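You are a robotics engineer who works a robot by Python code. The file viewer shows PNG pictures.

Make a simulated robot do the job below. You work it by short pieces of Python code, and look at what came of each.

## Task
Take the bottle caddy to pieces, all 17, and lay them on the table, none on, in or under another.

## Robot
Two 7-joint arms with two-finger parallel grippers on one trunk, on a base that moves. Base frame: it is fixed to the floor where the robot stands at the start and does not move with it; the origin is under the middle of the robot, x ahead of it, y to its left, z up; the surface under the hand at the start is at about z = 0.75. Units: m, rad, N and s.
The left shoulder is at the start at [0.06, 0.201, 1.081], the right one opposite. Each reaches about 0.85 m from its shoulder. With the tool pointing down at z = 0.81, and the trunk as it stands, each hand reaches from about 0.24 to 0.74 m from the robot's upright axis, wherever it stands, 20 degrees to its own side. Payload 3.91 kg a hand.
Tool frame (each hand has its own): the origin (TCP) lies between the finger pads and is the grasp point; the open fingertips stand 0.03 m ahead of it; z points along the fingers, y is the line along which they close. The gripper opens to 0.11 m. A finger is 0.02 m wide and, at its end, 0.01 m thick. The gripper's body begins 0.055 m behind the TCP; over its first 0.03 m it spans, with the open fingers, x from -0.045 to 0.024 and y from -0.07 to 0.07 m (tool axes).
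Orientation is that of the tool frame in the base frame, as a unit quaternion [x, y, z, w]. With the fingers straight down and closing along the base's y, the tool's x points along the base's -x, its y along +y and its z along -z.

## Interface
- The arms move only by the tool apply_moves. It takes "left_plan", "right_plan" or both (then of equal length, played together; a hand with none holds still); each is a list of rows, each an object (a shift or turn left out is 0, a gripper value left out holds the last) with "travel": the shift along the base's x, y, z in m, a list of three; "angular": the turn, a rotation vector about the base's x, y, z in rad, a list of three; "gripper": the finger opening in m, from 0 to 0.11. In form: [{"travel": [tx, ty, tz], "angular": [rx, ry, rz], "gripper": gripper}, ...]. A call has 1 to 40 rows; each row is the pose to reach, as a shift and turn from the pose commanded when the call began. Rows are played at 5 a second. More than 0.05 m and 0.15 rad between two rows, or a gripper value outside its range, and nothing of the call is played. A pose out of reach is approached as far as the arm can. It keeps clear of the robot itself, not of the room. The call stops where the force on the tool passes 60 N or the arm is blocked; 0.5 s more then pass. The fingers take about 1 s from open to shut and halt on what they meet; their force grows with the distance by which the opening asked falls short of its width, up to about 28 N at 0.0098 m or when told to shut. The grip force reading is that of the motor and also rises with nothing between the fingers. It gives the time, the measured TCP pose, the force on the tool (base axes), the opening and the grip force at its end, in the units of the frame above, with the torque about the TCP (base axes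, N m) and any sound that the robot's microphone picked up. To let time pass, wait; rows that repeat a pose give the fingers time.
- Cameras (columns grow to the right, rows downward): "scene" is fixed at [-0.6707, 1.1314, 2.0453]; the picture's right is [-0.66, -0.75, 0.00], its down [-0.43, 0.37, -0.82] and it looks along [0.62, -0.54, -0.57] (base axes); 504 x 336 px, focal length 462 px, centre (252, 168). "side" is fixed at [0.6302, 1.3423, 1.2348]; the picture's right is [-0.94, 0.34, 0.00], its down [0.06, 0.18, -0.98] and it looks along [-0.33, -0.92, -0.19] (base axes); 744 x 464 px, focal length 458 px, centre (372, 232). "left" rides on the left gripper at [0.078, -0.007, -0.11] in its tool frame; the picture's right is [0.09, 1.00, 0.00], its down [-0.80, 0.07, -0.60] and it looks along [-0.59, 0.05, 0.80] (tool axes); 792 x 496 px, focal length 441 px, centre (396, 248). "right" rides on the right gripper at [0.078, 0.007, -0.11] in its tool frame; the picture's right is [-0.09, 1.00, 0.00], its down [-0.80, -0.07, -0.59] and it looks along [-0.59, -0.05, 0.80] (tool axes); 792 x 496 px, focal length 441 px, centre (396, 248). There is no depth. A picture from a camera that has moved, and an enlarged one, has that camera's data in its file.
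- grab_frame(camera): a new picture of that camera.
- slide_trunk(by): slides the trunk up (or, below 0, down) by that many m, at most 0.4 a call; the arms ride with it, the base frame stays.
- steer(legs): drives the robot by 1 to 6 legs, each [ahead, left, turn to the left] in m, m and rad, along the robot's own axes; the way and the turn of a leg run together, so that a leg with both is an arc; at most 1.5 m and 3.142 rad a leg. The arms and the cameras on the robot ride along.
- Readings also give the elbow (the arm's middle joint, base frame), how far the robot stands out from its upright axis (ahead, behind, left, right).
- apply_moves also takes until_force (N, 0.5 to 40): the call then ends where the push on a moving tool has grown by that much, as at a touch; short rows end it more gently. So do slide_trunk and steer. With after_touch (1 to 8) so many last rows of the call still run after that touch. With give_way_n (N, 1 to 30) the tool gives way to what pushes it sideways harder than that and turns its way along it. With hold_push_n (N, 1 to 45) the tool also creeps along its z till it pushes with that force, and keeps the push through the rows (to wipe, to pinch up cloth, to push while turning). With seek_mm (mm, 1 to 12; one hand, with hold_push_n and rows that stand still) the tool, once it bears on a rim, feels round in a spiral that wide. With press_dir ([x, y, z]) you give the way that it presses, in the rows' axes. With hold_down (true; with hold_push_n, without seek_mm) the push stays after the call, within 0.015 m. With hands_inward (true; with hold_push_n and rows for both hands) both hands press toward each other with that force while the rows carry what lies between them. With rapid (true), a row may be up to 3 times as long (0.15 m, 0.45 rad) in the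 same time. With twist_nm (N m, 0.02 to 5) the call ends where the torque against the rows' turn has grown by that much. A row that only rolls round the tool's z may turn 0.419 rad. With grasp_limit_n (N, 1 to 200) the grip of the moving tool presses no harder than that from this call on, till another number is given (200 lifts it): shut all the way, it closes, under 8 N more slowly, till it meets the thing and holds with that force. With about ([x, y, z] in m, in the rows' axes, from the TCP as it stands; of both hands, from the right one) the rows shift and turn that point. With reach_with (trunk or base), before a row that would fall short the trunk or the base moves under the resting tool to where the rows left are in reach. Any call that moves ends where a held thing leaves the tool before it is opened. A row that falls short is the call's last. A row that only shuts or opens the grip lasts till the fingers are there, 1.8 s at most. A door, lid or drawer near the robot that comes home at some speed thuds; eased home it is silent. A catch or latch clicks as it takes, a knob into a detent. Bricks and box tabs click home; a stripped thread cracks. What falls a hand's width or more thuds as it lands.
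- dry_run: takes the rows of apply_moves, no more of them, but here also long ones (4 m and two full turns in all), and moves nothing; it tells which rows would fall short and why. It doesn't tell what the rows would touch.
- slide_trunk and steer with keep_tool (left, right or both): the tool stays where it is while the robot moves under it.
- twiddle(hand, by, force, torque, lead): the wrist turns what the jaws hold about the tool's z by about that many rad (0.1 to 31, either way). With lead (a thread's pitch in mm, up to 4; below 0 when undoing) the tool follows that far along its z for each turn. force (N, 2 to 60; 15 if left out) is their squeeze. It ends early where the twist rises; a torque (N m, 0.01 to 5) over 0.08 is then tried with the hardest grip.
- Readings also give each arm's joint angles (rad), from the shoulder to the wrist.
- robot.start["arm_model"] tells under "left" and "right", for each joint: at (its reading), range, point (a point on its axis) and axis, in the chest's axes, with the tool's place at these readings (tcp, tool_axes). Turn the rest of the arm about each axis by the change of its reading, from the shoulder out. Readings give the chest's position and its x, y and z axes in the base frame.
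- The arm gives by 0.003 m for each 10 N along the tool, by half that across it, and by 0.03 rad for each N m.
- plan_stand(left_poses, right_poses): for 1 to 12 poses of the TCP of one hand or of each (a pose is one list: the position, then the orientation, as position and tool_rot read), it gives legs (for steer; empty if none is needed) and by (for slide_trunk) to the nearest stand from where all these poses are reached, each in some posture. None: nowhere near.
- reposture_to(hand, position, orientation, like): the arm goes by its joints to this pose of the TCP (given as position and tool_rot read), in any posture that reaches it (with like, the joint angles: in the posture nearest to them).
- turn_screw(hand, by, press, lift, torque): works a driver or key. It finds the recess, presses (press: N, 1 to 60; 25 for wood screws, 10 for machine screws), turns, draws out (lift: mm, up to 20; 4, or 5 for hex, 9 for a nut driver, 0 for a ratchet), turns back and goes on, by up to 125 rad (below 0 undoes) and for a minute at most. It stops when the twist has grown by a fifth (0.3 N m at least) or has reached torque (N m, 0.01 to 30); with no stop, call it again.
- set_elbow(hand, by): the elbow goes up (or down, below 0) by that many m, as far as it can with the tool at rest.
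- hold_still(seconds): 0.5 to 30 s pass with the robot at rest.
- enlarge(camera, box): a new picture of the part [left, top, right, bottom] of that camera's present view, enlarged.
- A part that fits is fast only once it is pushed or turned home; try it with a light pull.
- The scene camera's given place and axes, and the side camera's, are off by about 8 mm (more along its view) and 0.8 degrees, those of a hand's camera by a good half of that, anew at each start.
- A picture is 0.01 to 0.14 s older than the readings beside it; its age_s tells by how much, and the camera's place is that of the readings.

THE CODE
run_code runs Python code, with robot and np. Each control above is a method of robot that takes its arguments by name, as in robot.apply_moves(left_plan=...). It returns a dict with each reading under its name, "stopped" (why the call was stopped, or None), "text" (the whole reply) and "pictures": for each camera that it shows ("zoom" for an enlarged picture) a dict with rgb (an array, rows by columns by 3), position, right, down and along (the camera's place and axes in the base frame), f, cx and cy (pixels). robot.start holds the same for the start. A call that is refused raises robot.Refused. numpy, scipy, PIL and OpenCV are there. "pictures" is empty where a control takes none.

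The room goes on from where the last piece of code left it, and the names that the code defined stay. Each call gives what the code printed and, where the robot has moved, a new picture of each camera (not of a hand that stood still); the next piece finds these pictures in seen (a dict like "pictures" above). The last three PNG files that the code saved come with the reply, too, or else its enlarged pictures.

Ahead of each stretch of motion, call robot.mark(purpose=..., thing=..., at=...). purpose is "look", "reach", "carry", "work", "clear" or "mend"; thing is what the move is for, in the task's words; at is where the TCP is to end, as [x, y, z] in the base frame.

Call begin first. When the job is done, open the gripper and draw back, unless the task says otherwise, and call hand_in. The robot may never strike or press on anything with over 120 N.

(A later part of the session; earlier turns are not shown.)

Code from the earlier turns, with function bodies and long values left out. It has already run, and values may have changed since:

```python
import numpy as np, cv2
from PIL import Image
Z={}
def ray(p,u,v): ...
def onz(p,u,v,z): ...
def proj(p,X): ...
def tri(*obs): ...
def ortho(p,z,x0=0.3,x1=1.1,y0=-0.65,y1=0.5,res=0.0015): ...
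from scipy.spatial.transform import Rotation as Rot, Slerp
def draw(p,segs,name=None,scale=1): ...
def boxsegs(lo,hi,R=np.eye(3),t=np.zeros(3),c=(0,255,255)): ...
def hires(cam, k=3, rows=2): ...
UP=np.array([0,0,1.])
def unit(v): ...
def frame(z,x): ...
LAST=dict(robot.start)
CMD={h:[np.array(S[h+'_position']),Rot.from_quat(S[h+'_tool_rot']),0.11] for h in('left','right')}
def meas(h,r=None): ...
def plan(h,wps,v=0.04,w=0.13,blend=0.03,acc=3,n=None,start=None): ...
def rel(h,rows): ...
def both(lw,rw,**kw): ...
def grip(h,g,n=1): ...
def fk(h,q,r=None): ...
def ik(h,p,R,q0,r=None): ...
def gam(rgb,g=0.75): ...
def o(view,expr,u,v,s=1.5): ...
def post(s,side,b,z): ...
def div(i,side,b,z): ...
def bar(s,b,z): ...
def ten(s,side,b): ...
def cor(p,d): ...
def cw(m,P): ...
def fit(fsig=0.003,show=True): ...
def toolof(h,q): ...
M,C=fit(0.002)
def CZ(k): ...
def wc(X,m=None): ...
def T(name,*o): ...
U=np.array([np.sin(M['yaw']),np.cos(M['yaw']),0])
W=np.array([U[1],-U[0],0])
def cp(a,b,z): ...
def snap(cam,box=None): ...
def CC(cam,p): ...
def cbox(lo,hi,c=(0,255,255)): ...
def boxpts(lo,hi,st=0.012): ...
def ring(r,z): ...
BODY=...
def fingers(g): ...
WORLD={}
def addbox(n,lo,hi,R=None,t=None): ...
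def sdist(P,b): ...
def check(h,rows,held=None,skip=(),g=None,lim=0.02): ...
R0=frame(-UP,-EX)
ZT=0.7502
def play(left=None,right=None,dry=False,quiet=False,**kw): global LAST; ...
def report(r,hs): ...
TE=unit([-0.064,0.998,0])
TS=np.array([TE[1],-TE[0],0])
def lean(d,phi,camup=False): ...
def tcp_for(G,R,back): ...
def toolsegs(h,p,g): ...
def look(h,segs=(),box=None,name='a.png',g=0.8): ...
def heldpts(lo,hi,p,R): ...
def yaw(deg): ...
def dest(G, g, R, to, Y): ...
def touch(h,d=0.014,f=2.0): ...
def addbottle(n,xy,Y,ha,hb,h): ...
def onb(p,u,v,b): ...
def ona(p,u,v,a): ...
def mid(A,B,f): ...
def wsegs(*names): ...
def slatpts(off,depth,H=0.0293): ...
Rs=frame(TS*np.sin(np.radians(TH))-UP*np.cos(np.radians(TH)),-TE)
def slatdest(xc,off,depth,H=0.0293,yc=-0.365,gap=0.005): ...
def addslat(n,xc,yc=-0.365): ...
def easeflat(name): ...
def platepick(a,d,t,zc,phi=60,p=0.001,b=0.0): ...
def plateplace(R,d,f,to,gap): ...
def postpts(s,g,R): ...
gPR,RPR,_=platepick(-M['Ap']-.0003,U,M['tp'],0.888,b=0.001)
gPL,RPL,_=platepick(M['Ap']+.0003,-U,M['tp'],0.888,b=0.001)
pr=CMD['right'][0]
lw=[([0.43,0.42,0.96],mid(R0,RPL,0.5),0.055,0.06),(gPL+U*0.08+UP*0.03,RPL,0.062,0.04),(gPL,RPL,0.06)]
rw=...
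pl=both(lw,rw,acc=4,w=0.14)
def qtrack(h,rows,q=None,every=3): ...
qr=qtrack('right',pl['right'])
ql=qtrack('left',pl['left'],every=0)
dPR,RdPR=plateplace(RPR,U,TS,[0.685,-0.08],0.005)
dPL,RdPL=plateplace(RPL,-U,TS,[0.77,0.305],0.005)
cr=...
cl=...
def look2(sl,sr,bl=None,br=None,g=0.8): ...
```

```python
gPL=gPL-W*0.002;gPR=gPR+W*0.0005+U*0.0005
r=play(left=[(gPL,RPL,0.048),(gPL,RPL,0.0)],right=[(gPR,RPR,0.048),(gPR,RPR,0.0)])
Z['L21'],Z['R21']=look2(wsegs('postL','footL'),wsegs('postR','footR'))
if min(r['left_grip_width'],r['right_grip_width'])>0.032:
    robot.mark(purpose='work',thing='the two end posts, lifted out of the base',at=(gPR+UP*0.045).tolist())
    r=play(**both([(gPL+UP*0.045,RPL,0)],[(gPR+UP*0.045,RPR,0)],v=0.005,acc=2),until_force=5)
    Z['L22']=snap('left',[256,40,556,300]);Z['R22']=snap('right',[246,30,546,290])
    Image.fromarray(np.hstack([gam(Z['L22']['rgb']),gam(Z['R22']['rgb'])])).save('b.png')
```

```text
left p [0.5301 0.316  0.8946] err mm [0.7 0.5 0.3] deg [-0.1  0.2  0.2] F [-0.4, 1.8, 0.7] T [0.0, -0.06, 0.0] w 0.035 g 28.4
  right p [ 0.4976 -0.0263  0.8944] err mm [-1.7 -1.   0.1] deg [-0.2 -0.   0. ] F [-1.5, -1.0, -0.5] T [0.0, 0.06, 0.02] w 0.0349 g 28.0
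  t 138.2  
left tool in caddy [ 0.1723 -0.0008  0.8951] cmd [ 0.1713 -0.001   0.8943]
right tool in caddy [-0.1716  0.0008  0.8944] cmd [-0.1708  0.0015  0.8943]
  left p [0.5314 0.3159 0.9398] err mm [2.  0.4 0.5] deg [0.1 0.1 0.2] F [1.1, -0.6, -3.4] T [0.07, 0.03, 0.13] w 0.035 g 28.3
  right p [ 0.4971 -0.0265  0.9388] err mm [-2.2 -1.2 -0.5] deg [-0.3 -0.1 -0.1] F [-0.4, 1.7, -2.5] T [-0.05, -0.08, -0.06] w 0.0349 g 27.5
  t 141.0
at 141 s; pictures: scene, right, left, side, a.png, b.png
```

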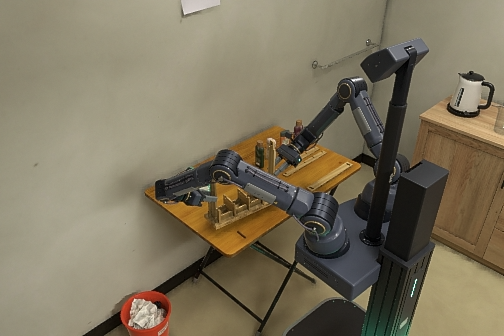

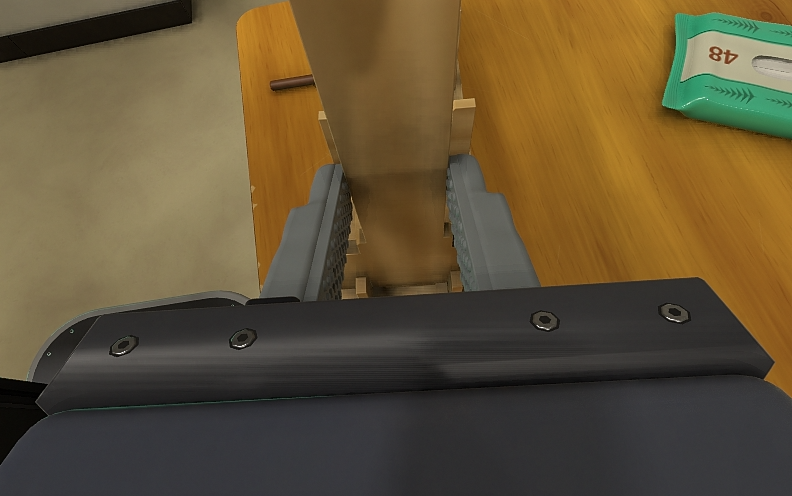

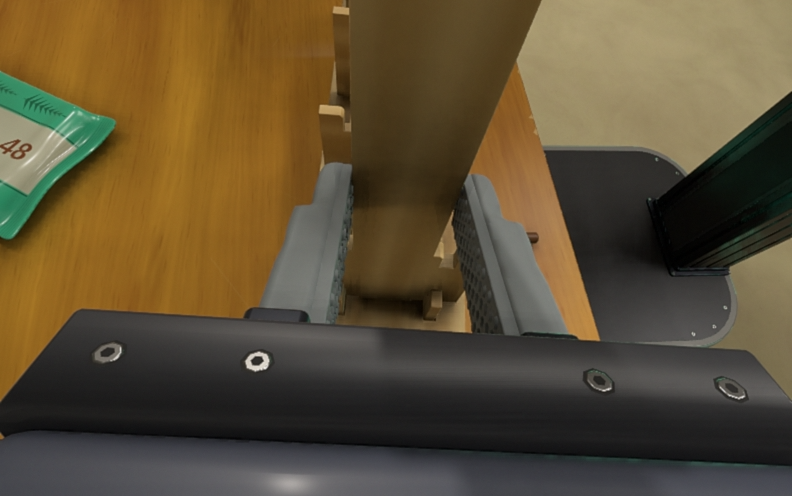

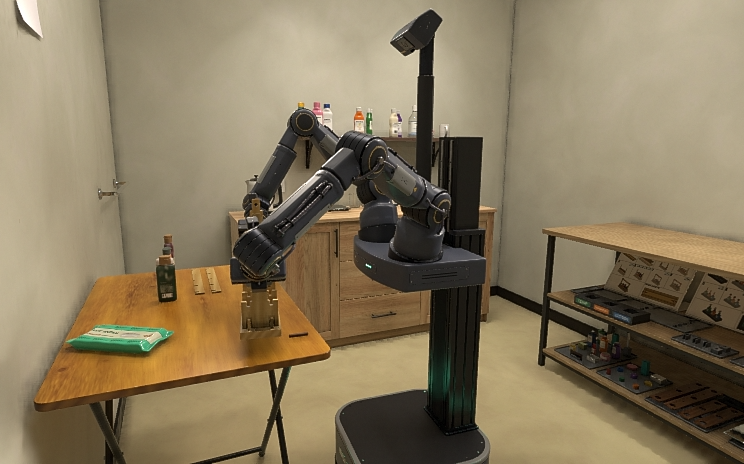

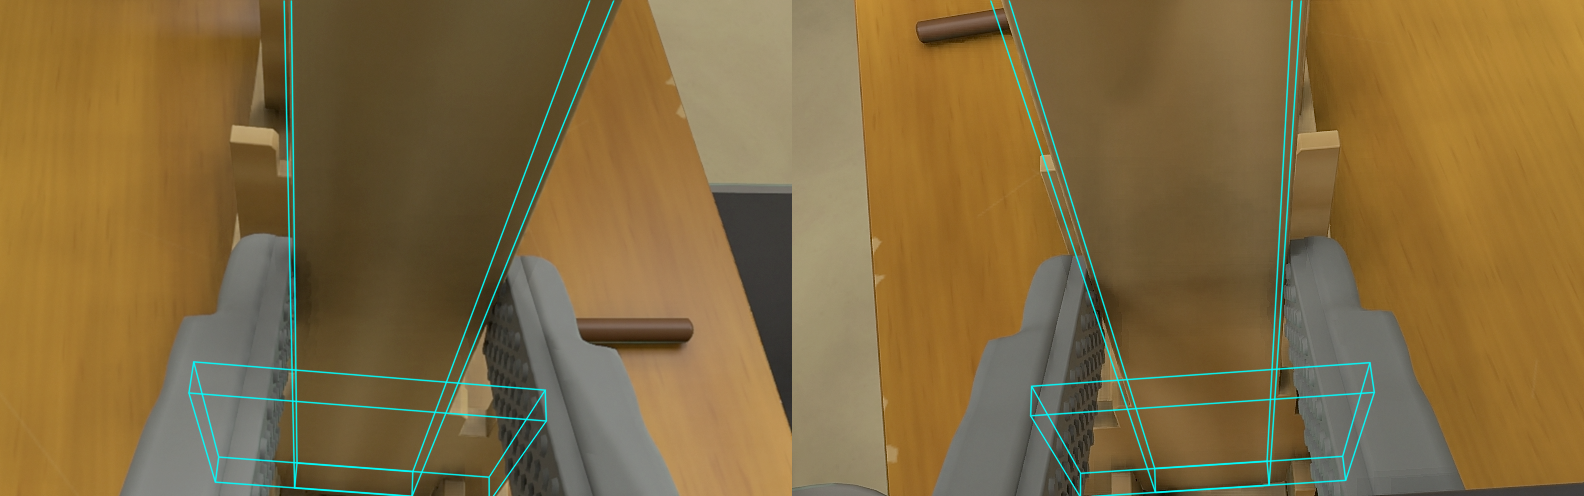

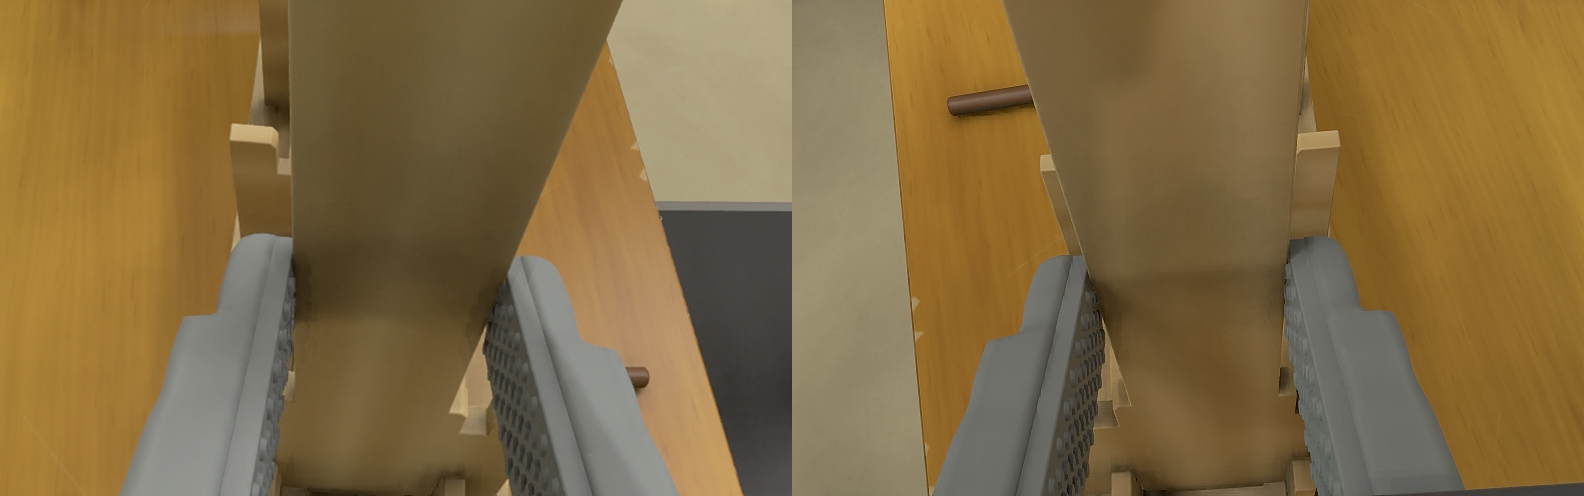

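```python
Z['s23']=snap('side',[205,280,329,360]);Z['sc23']=snap('scene',[200,175,284,231])
Z['L23']=snap('left',[335,240,475,330]);Z['R23']=snap('right',[335,220,475,310])
Image.fromarray(np.hstack([gam(Z['L23']['rgb']),gam(Z['R23']['rgb'])])).save('a.png')
Image.fromarray(gam(Z['s23']['rgb'])).save('b.png');Image.fromarray(cv2.resize(gam(Z['sc23']['rgb']),None,fx=1.5,fy=1.5,interpolation=cv2.INTER_CUBIC)).save('c.png')
```

```text
at 141 s; pictures: a.png, b.png, c.png
```

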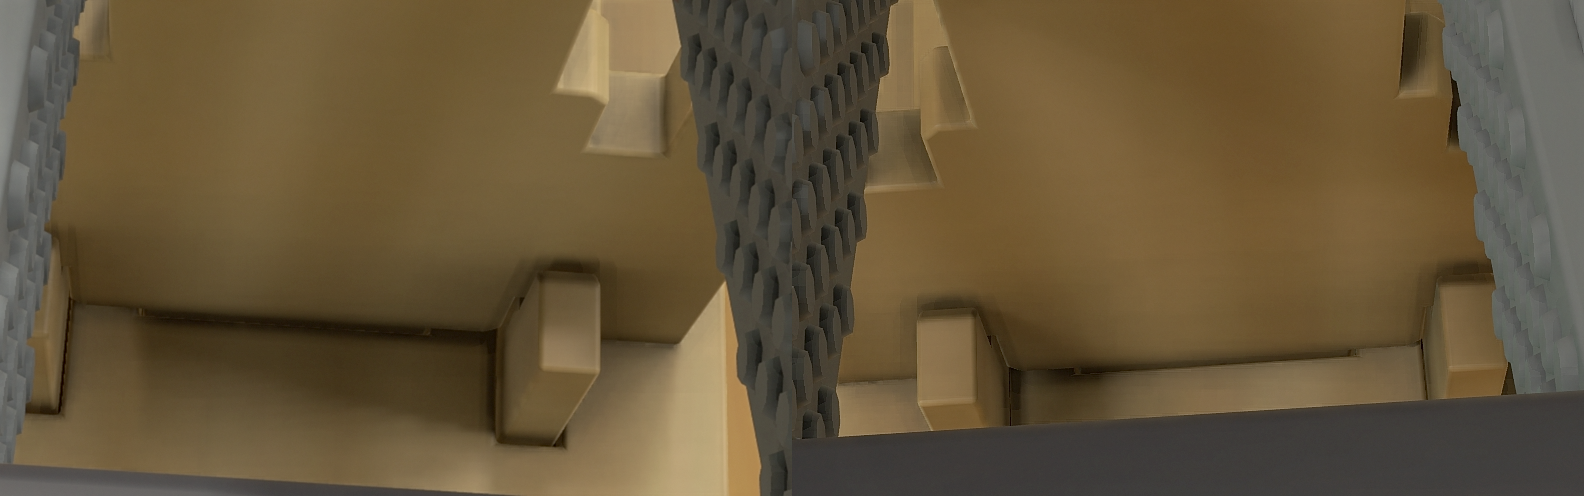

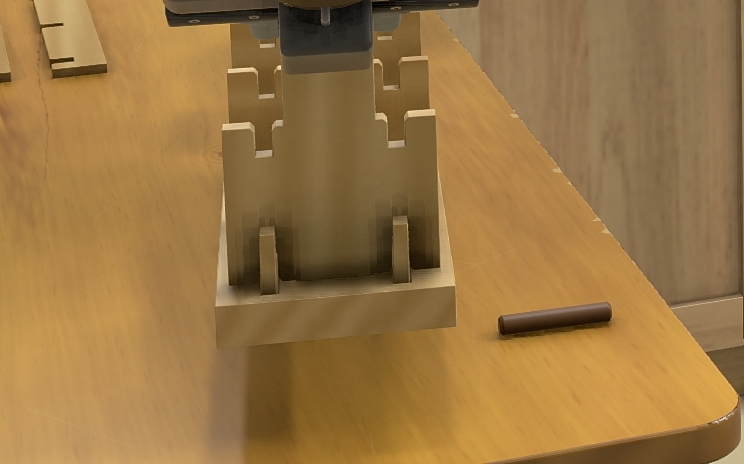

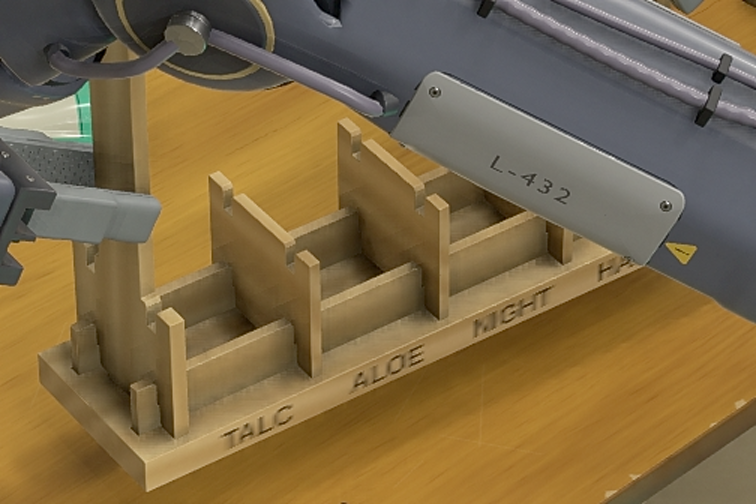

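```python
robot.mark(purpose='mend',thing='the caddy frame, set back on the table',at=gPR.tolist())
r=play(**both([(gPL,RPL,0)],[(gPR,RPR,0)],v=0.005,acc=2),until_force=7)
Z['L24'],Z['R24']=look2(wsegs('postL','footL','base'),wsegs('postR','footR','base'))
Z['s24']=snap('side',[205,280,329,360]);Image.fromarray(np.hstack([Z['side2']['rgb'],Z['s24']['rgb']])).save('b.png')
```

```text
left p [0.5294 0.3137 0.8954] err mm [-0.  -1.8  1.1] deg [0.1 0.1 0.2] F [0.2, 1.4, 0.0] T [0.11, 0.08, 0.15] w 0.035 g 28.4
  right p [ 0.497  -0.0259  0.8946] err mm [-2.3 -0.6  0.3] deg [-0.2  0.  -0.1] F [0.2, -0.9, -0.9] T [-0.02, -0.01, -0.05] w 0.0349 g 28.3
  t 143.6  
left tool in caddy [0.173  0.0009 0.8952] cmd [ 0.1713 -0.001   0.8943]
right tool in caddy [-0.1708  0.0003  0.8944] cmd [-0.1708  0.0015  0.8943]
at 144 s; pictures: scene, right, left, side, a.png, b.png
```

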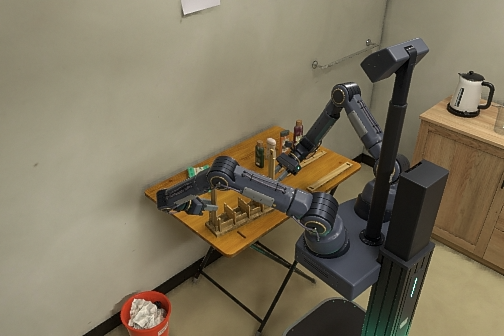

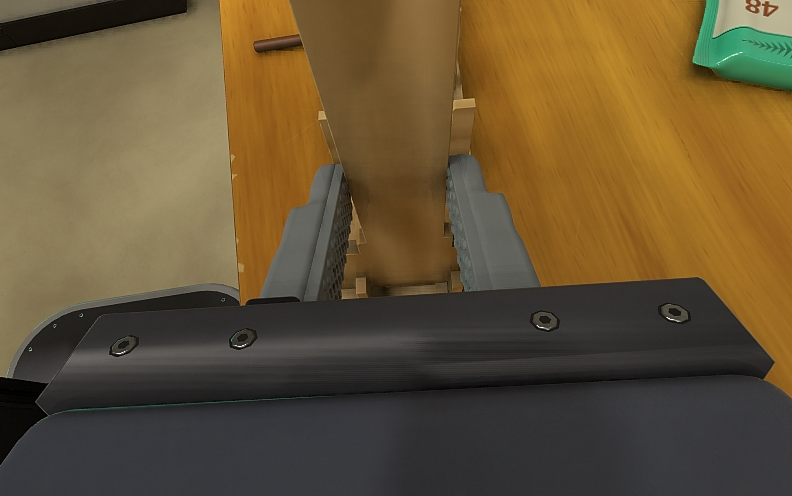

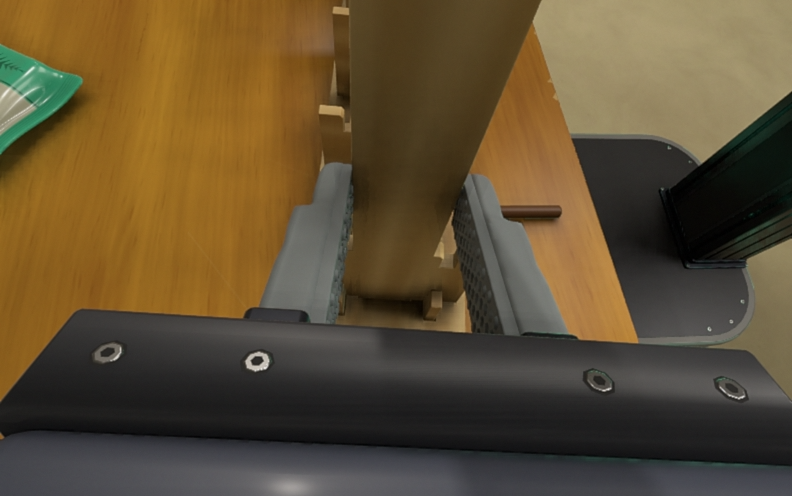

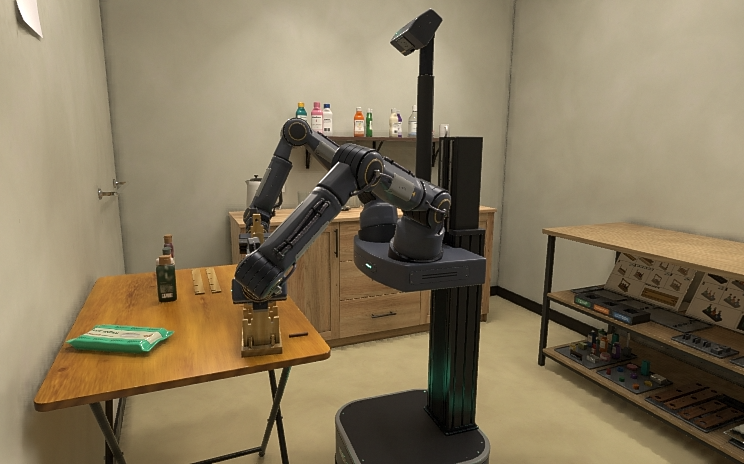

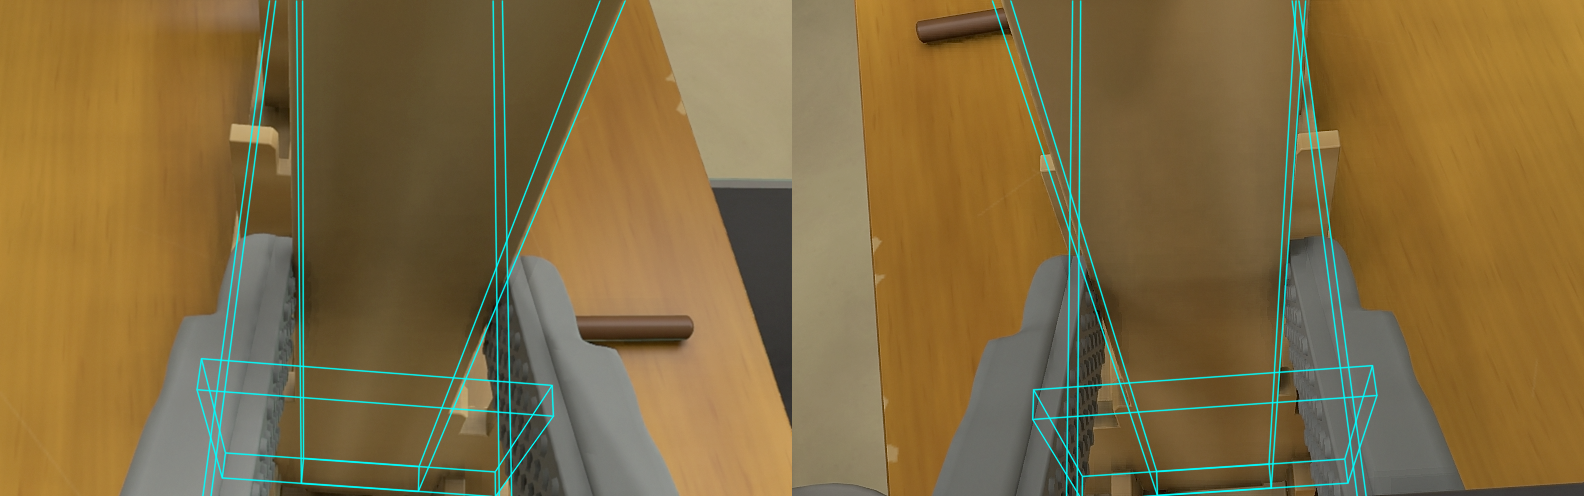

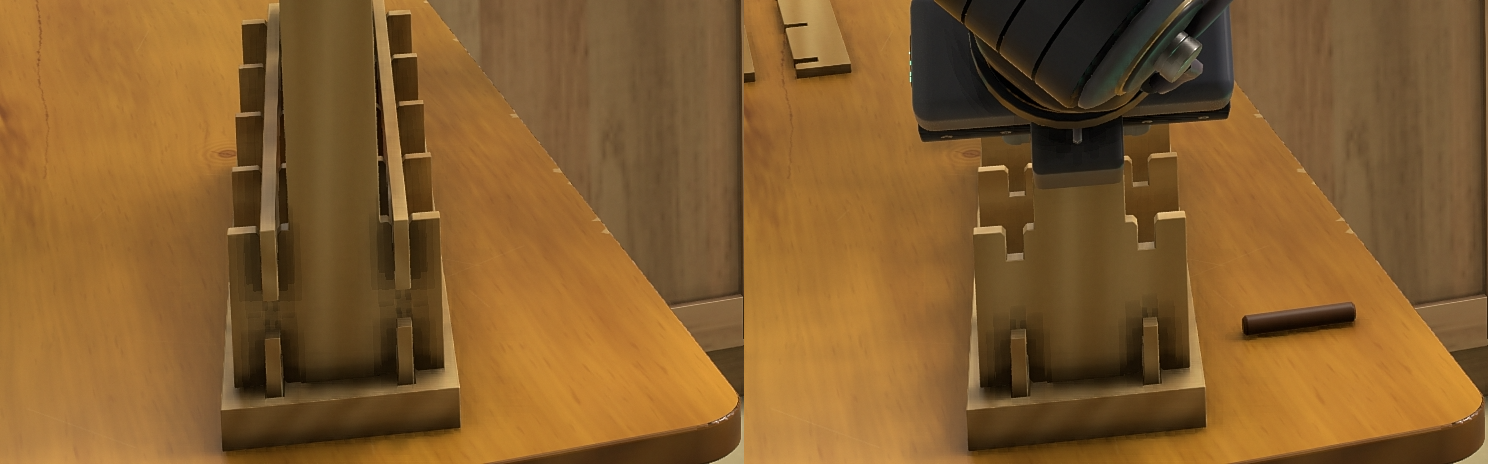

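```python
robot.mark(purpose='work',thing='the right end post, lifted out of the base',at=(gPR+UP*0.045).tolist())
r=play(left=grip('left',0.052),quiet=True)
print(r['right_wrist_force'],r['right_torque'])
r=play(right=plan('right',[(gPR+UP*0.016,RPR,0)],v=0.004,acc=2),until_force=2.5)
print((CMD['right'][0]-gPR)*1000)
Z['R25']=snap('right',[335,220,475,310]);Z['sc25']=snap('scene',[235,175,295,215])
Image.fromarray(np.hstack([gam(Z['R25']['rgb']),cv2.resize(gam(Z['sc25']['rgb']),(744,496),interpolation=cv2.INTER_CUBIC)])).save('a.png')
```

```text
[-0.2, -0.8, -1.0] [-0.02, -0.01, 0.03]
  right p [ 0.4989 -0.0269  0.9094] err mm [-0.4 -1.6 -0.9] deg [-0.3 -0.1 -0.1] F [-0.9, 0.1, -4.2] T [-0.26, 0.04, 0.05] w 0.0351 g 28.6
  t 146.1  
[ 0.  0. 16.]
at 146 s; pictures: scene, right, left, side, a.png
```

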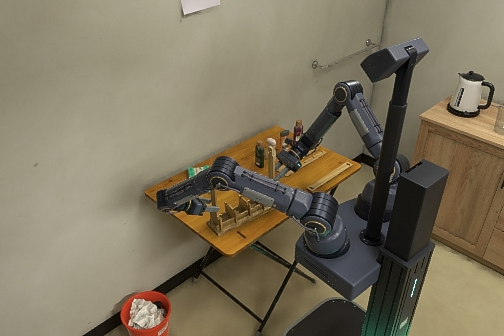

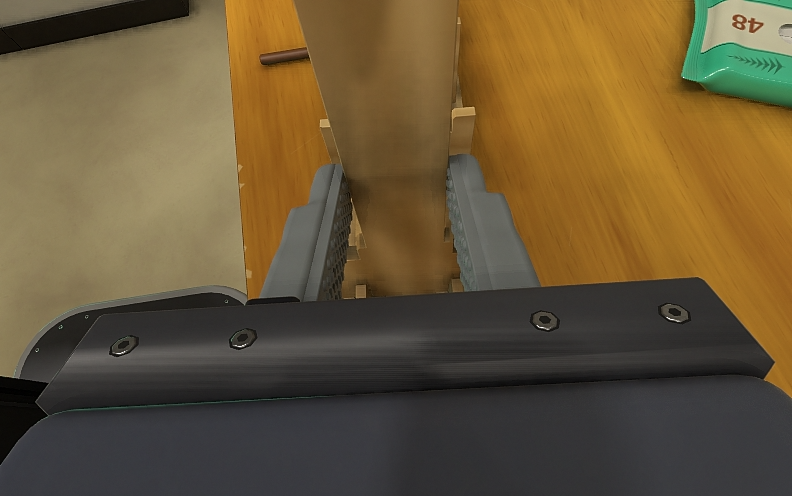

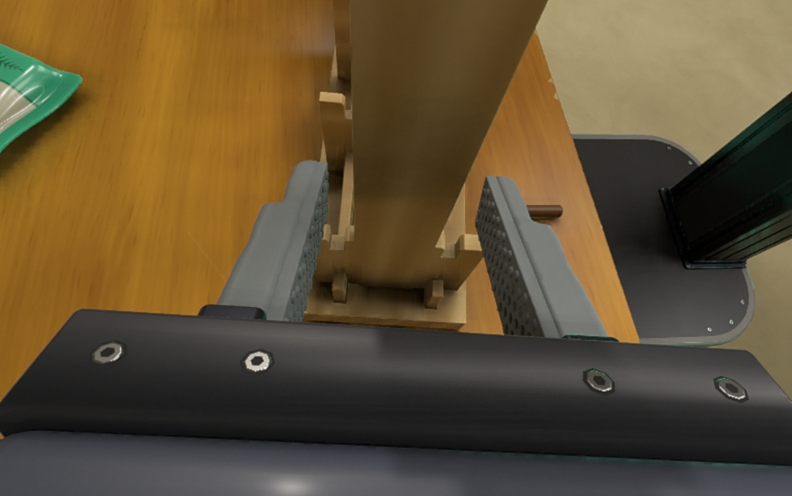

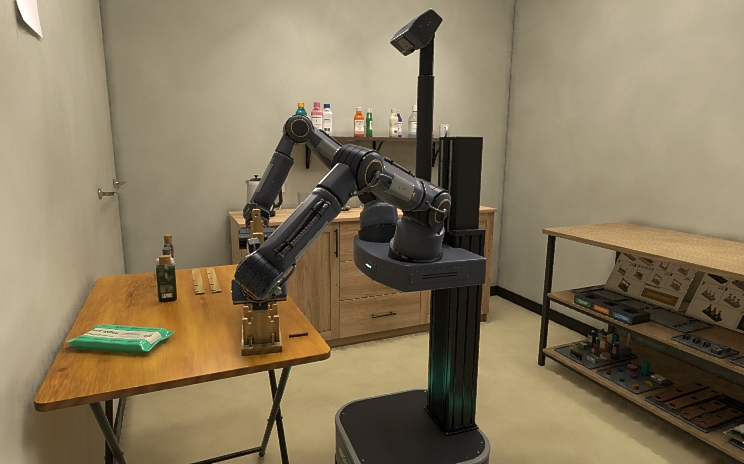

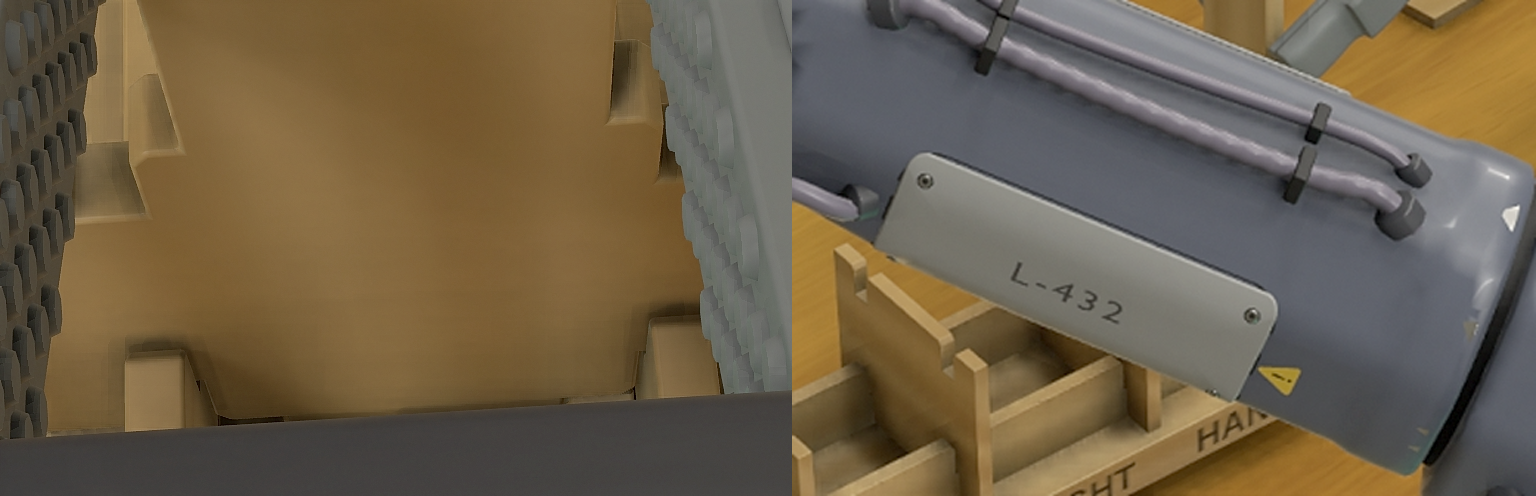

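```python
robot.mark(purpose='mend',thing='the caddy base, lowered to the table',at=gPR.tolist())
r=play(right=plan('right',[(gPR,RPR,0)],v=0.004,acc=2))
RH=frame(-UP,-W)
hL=cp(-0.040,0.0,M['zb']+0.03+0.004)
p0=CMD['left'][0]
lw=[(p0+U*0.05+UP*0.02-W*0.005,RPL,0.052,0.025),([0.42,0.35,0.95],mid(RPL,RH,0.7),0.02,0.06),([0.415,0.15,0.94],RH,0.0,0.06),(hL+UP*0.11,RH,0.0,0.035),(hL,RH,0.0)]
a=plan('left',lw,acc=4)
check('left',a,lim=0.035)
def handgap(lrows,rrows,hl=None,hr=None):
    from scipy.spatial import cKDTree
    n=max(len(lrows),len(rrows));lrows=lrows+[lrows[-1]]*(n-len(lrows));rrows=rrows+[rrows[-1]]*(n-len(rrows))
    ql=np.array(LAST['left_joint angles']);qr=np.array(LAST['right_joint angles']);best=(9,0);arm=(9,0)
    for i,((p,R,g),(p2,R2,g2)) in enumerate(zip(lrows,rrows)):
        A=R.apply(np.vstack([BODY,fingers(g)]+([hl] if hl is not None else [])))+p;B=R2.apply(np.vstack([BODY,fingers(g2)]+([hr] if hr is not None else [])))+p2
        best=min(best,(cKDTree(A).query(B)[0].min(),i))
        ql,_,P=ik('left',p,R,ql);qr,_,Q=ik('right',p2,R2,qr);P=np.linspace(P[3],P[5],12);Q=np.linspace(Q[3],Q[5],12)
        arm=min(arm,(cKDTree(P).query(Q)[0].min()-.11,i),(cKDTree(P).query(B)[0].min()-.055,i),(cKDTree(Q).query(A)[0].min()-.055,i))
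    print('hands gap %.3f at %d, arms gap %.3f at %d'%(best+arm))
handgap(a,grip('right',0.05))
play(left=a,dry=True)
```

```text
right p [ 0.4989 -0.0279  0.8952] err mm [-0.4 -2.6  0.9] deg [ 0.4 -0.2  0. ] F [-0.2, -1.9, -2.1] T [0.11, -0.01, -0.01] w 0.0351 g 28.8
  t 147.6  
left 24 rows; ik err 0.0002 margin 0.26 q [-0.23  1.07 -0.13  1.55 -0.4   0.63  0.41] [(('fing', 'base'), 4, 23), (('fing', 'postL'), 6, 0), (('fing', 'lsN'), 12, 23), (('fing', 'lsF'), 12, 23), (('fing', 'div-1'), 13, 21), (('fing', 'tenL'), 13, 0), (('fing', 'div0'), 21, 21), (('fing', 'table'), 22, 23), (('body', 'div-1'), 23, 23), (('body', 'div0'), 23, 23), (('body', 'postL'), 29, 12.5), (('body', 'tenL'), 33, 12.5)]
hands gap 0.040 at 22, arms gap 0.102 at 23
24 rows; every row is in reach
at 148 s; pictures: scene, right, side
```

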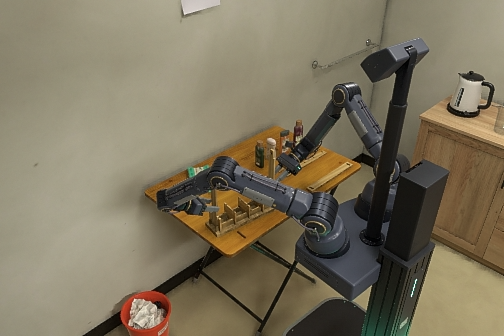

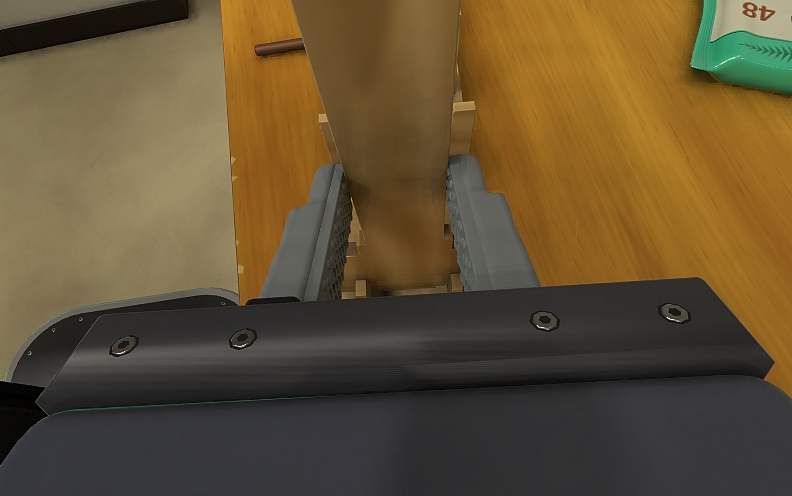

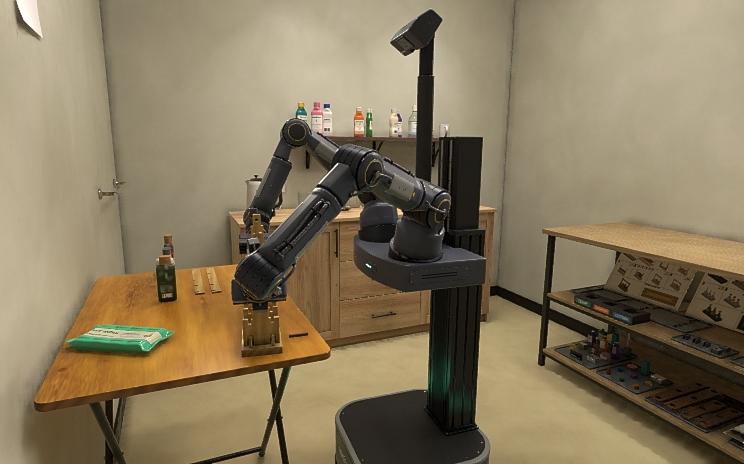

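```python
robot.mark(purpose='reach',thing='the caddy base, to hold it down',at=hL.tolist())
r=play(right=grip('right',0.05),quiet=True)
r=play(left=a)
Z['L26'],Z['R26']=look2(wsegs('lsN','base','div-1','div0'),wsegs('postR','footR'),bl=[150,0,650,320])
```

```text
left p [0.5116 0.1044 0.802 ] err mm [ 1.3 -0.6 -0.1] deg [0.1 0.2 0.2] F [-0.1, -0.6, 0.5] T [0.0, -0.01, -0.02] w 0.0001 g 22.4
  t 153.8  
left tool in caddy [-0.0404  0.0028  0.8018] cmd [-0.04   -0.      0.8021]
right tool in caddy [-0.1722  0.001   0.895 ] cmd [-0.1708  0.0015  0.8943]
at 154 s; pictures: scene, right, left, side, a.png
```

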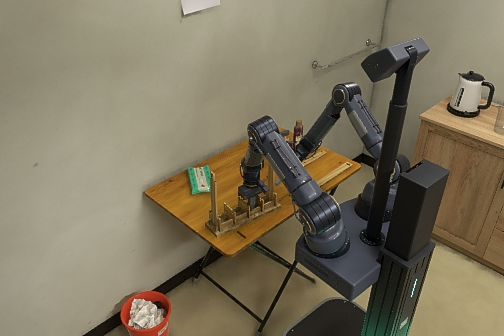

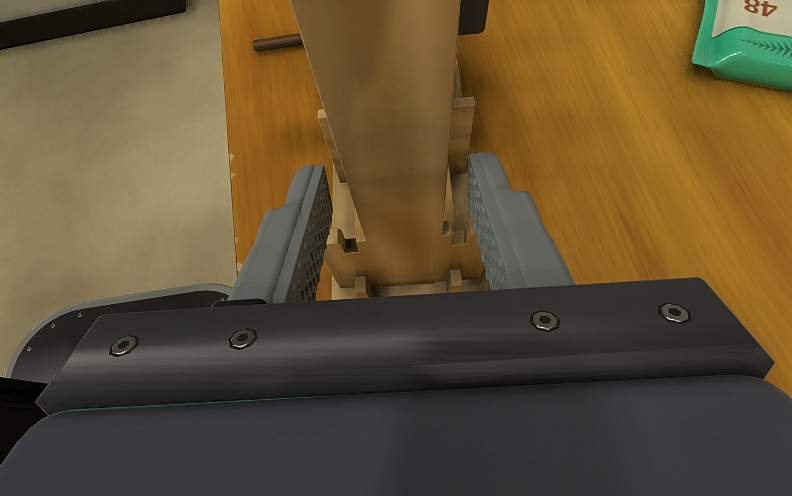

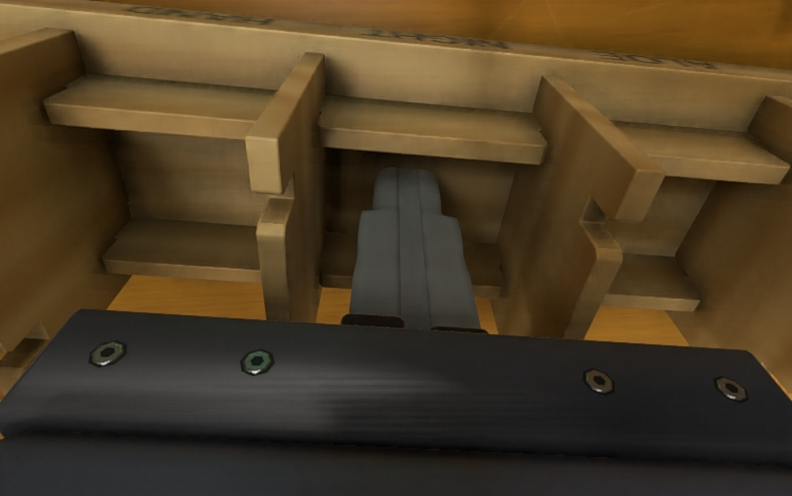

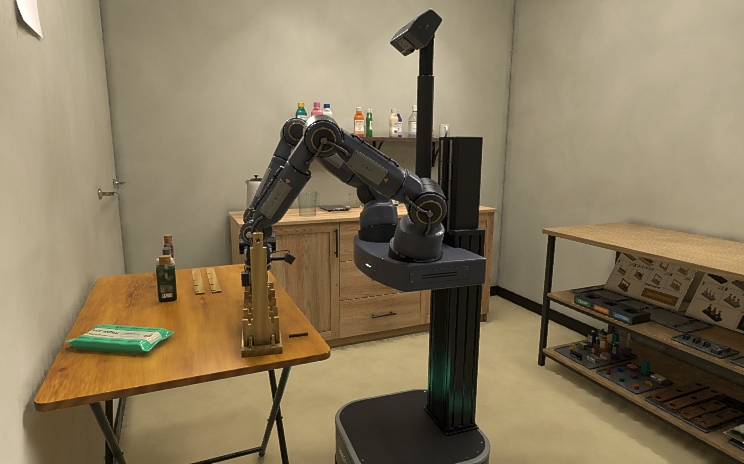

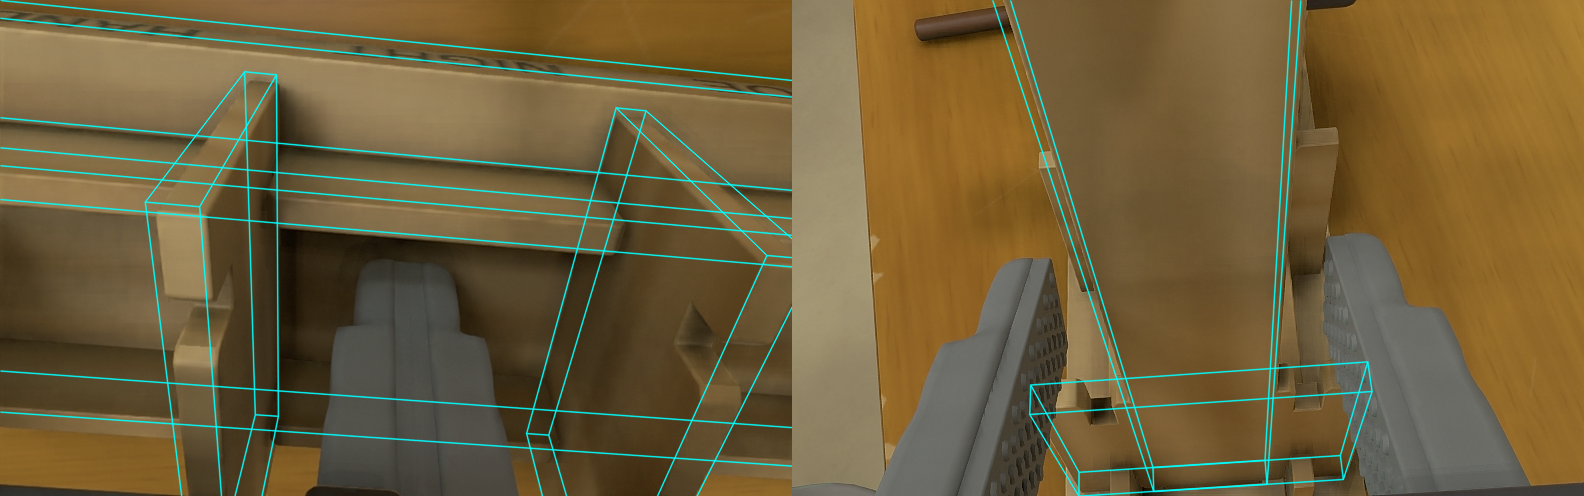

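```python
robot.mark(purpose='work',thing='the caddy base, held down',at=(hL-UP*0.004).tolist())
r=play(left=grip('left',0.0,6),hold_push_n=25,hold_down=True)
if r['left_wrist_force'][2]>18:
    robot.mark(purpose='work',thing='the right end post, pulled out of the base',at=(gPR+UP*0.045).tolist())
    r=play(right=grip('right',0.0))
    r=play(right=plan('right',[(gPR+UP*0.045,RPR,0)],v=0.004,acc=2),until_force=18)
    print((CMD['right'][0]-gPR)*1000,r['left_wrist_force'],r['left_position'])
Z['R27']=snap('right',[246,30,546,310])
```

```text
left p [0.5115 0.1047 0.7977] err mm [ 1.2 -0.3 -4.4] deg [-0.  -0.1  0.1] F [-4.1, 2.7, 24.2] T [0.03, 0.08, -0.02] w 0.0001 g 21.3
  t 155.2  
  right p [ 0.4974 -0.0273  0.8956] err mm [-1.9 -2.   1.3] deg [-0.2 -0.1  0.1] F [1.5, 0.5, 1.4] T [-0.01, 0.0, 0.03] w 0.0349 g 28.2
  t 156.4  
  right p [ 0.4982 -0.0254  0.9389] err mm [-1.1 -0.1 -0.4] deg [-0.2 -0.2 -0.1] F [-1.0, -0.5, -0.5] T [-0.04, 0.0, -0.01] w 0.0349 g 28.5
  t 160.1 ['heard: pop'] 
[ 0.  0. 45.] [-4.3, 2.3, 24.5] [0.5115, 0.1047, 0.7977]
at 160 s; pictures: scene, right, left, side, 193_zoom.png
```

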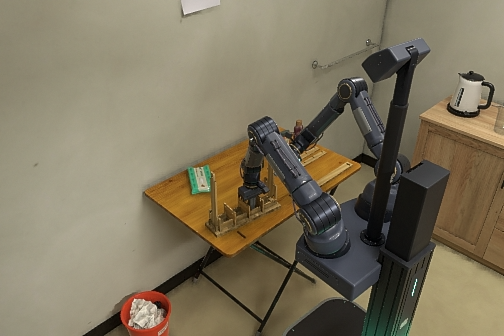

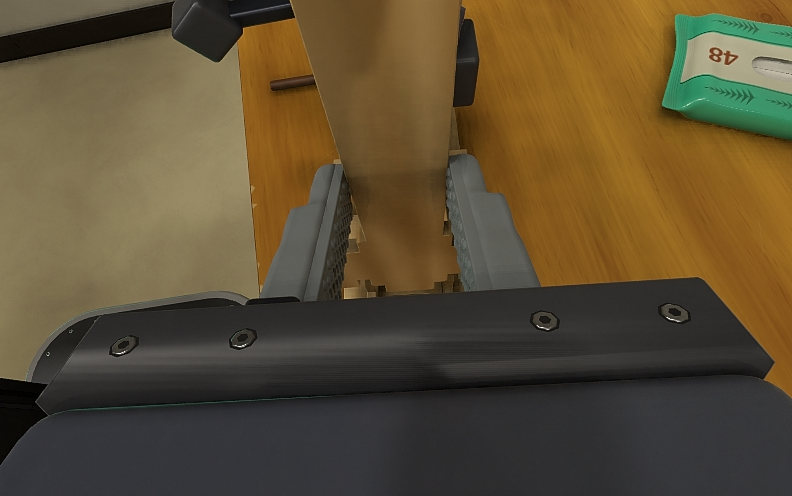

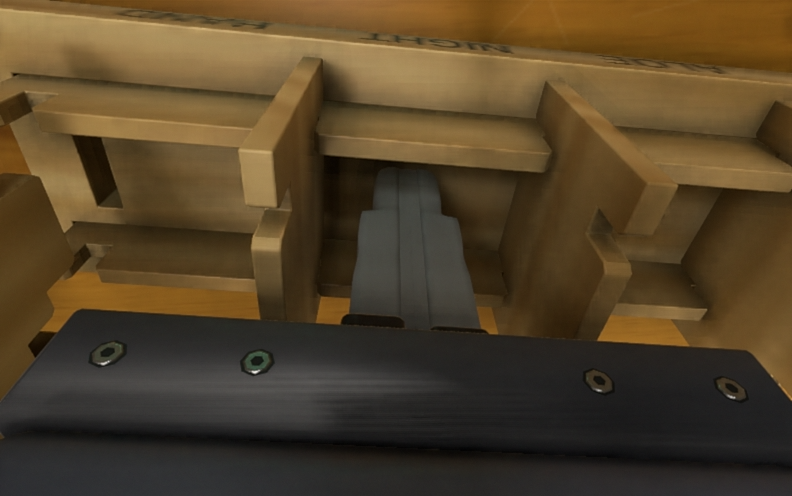

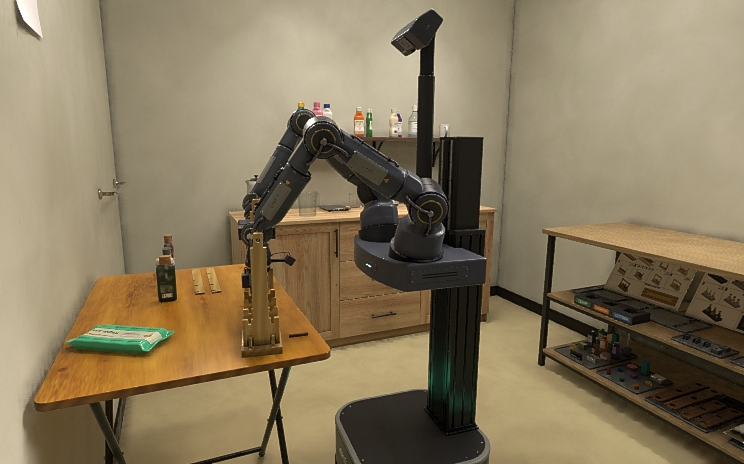

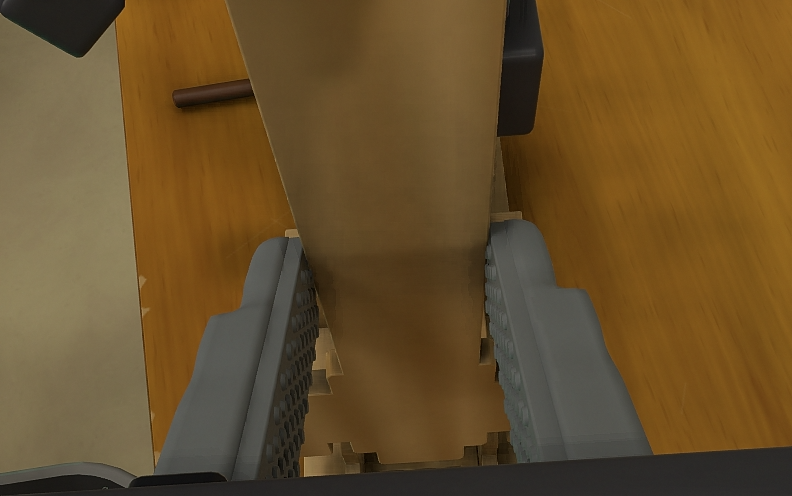

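```python
for k in('postR','footR','tenR'): WORLD.pop(k,None)
def postpts(s,g,R):
    a=s*M['Ap'];return np.vstack([heldpts([a-.0038,-M['Wc'],M['zb']],[a+.0038,M['Wc'],M['zc']],g,R),heldpts([a-.0038,-.015,.752],[a+.0038,.015,M['zb']],g,R),heldpts([a-.0038,-M['Ws'],M['zc']],[a+.0038,M['Ws'],M['zt']],g,R)])
hpR=postpts(-1,gPR,RPR)
CMD['left'][0]=hL-UP*0.008
dPR,RdPR=plateplace(RPR,U,TS,[0.685,-0.08],0.006)
p0=CMD['right'][0]
cr=[(p0+UP*0.035-U*0.045,mid(RPR,RdPR,0.05),0,0.03),([0.54,-0.10,1.0],mid(RPR,RdPR,0.4),0,0.06),([0.635,-0.085,0.93],mid(RPR,RdPR,0.92),0,0.05),(dPR+UP*0.05,RdPR,0,0.04),(dPR,RdPR,0)]
prePL=gPL+U*0.06+UP*0.025
lw=[(hL+UP*0.115,RH,0.0,0.03),([0.412,0.15,0.95],RH,0.0,0.05),([0.415,0.36,0.96],mid(RPL,RH,0.7),0.03,0.06),(prePL,RPL,0.06)]
pl=both(lw,cr,acc=3,v=0.035)
check('left',pl['left'],lim=0.03);check('right',pl['right'],hpR,g=.035,lim=0.04)
handgap(pl['left'],pl['right'],None,hpR)
```

```text
left 24 rows; ik err 0.0002 margin 0.19 q [ 0.57  1.12 -0.16  0.73  0.63  1.81  0.81] [(('fing', 'base'), 7, 0), (('fing', 'div-1'), 13, 0), (('fing', 'lsN'), 13, 0), (('fing', 'lsF'), 13, 0), (('fing', 'div0'), 21, 0), (('fing', 'table'), 25, 0), (('body', 'div-1'), 27, 0), (('body', 'div0'), 27, 0)]
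right 24 rows; ik err 0.0002 margin 0.70 q [-0.4   1.36 -0.5   1.17  0.18  0.22  0.07] [(('fing', 'table'), 6, 23), (('held', 'table'), 7, 23), (('held', 'lsF'), 12, 0), (('held', 'lsN'), 13, 0), (('held', 'HAND'), 17, 16.5), (('held', 'base'), 35, 0)]
hands gap 0.050 at 0, arms gap 0.054 at 0
at 160 s; pictures: none, as the robot has not moved
```

```python
cr=[(p0+UP*0.035-U*0.045,mid(RPR,RdPR,0.05),0,0.03),([0.525,-0.09,1.0],mid(RPR,RdPR,0.5),0,0.06),([0.61,-0.072,0.93],mid(RPR,RdPR,0.98),0,0.04),(dPR+UP*0.05+TE*0.004,RdPR,0,0.04),(dPR,RdPR,0)]
pl=both(lw,cr,acc=3,v=0.035)
check('right',pl['right'],hpR,g=.035,lim=0.04)
handgap(pl['left'],pl['right'],None,hpR)
robot.mark(purpose='carry',thing='the right end post, to the table',at=dPR.tolist())
r=play(**pl)
Z['L28'],Z['R28']=look2(wsegs('postL','footL'),[],bl=[256,20,556,320],br=[196,0,596,320])
Z['s28']=snap('side',[140,230,300,330])
```

```text
right 24 rows; ik err 0.0002 margin 0.70 q [-0.39  1.36 -0.49  1.17  0.13  0.22  0.11] [(('fing', 'table'), 6, 23), (('held', 'table'), 7, 23), (('held', 'lsF'), 12, 0), (('held', 'lsN'), 14, 0), (('held', 'base'), 35, 0), (('held', 'HAND'), 35, 23)]
hands gap 0.051 at 0, arms gap 0.054 at 0
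  left p [0.5352 0.3742 0.9141] err mm [ 0.  -1.  -5.2] deg [ 0.1  0.3 -0.3] F [0.2, -0.1, -0.2] T [-0.02, 0.01, 0.0] w 0.0598 g 0.1
  right p [ 0.6769 -0.0807  0.7882] err mm [-1.8 -0.3  1. ] deg [ 0.1 -0.   0. ] F [-0.5, -0.5, -0.7] T [-0.01, 0.01, -0.02] w 0.0349 g 28.0
  t 166.0  
left tool in caddy [0.2309 0.0001 0.9133] cmd [ 0.2313 -0.001   0.9193]
right tool in caddy [-0.2084  0.1849  0.7872] cmd [-0.2085  0.1853  0.7872]
at 166 s; pictures: scene, right, left, side, a.png
```

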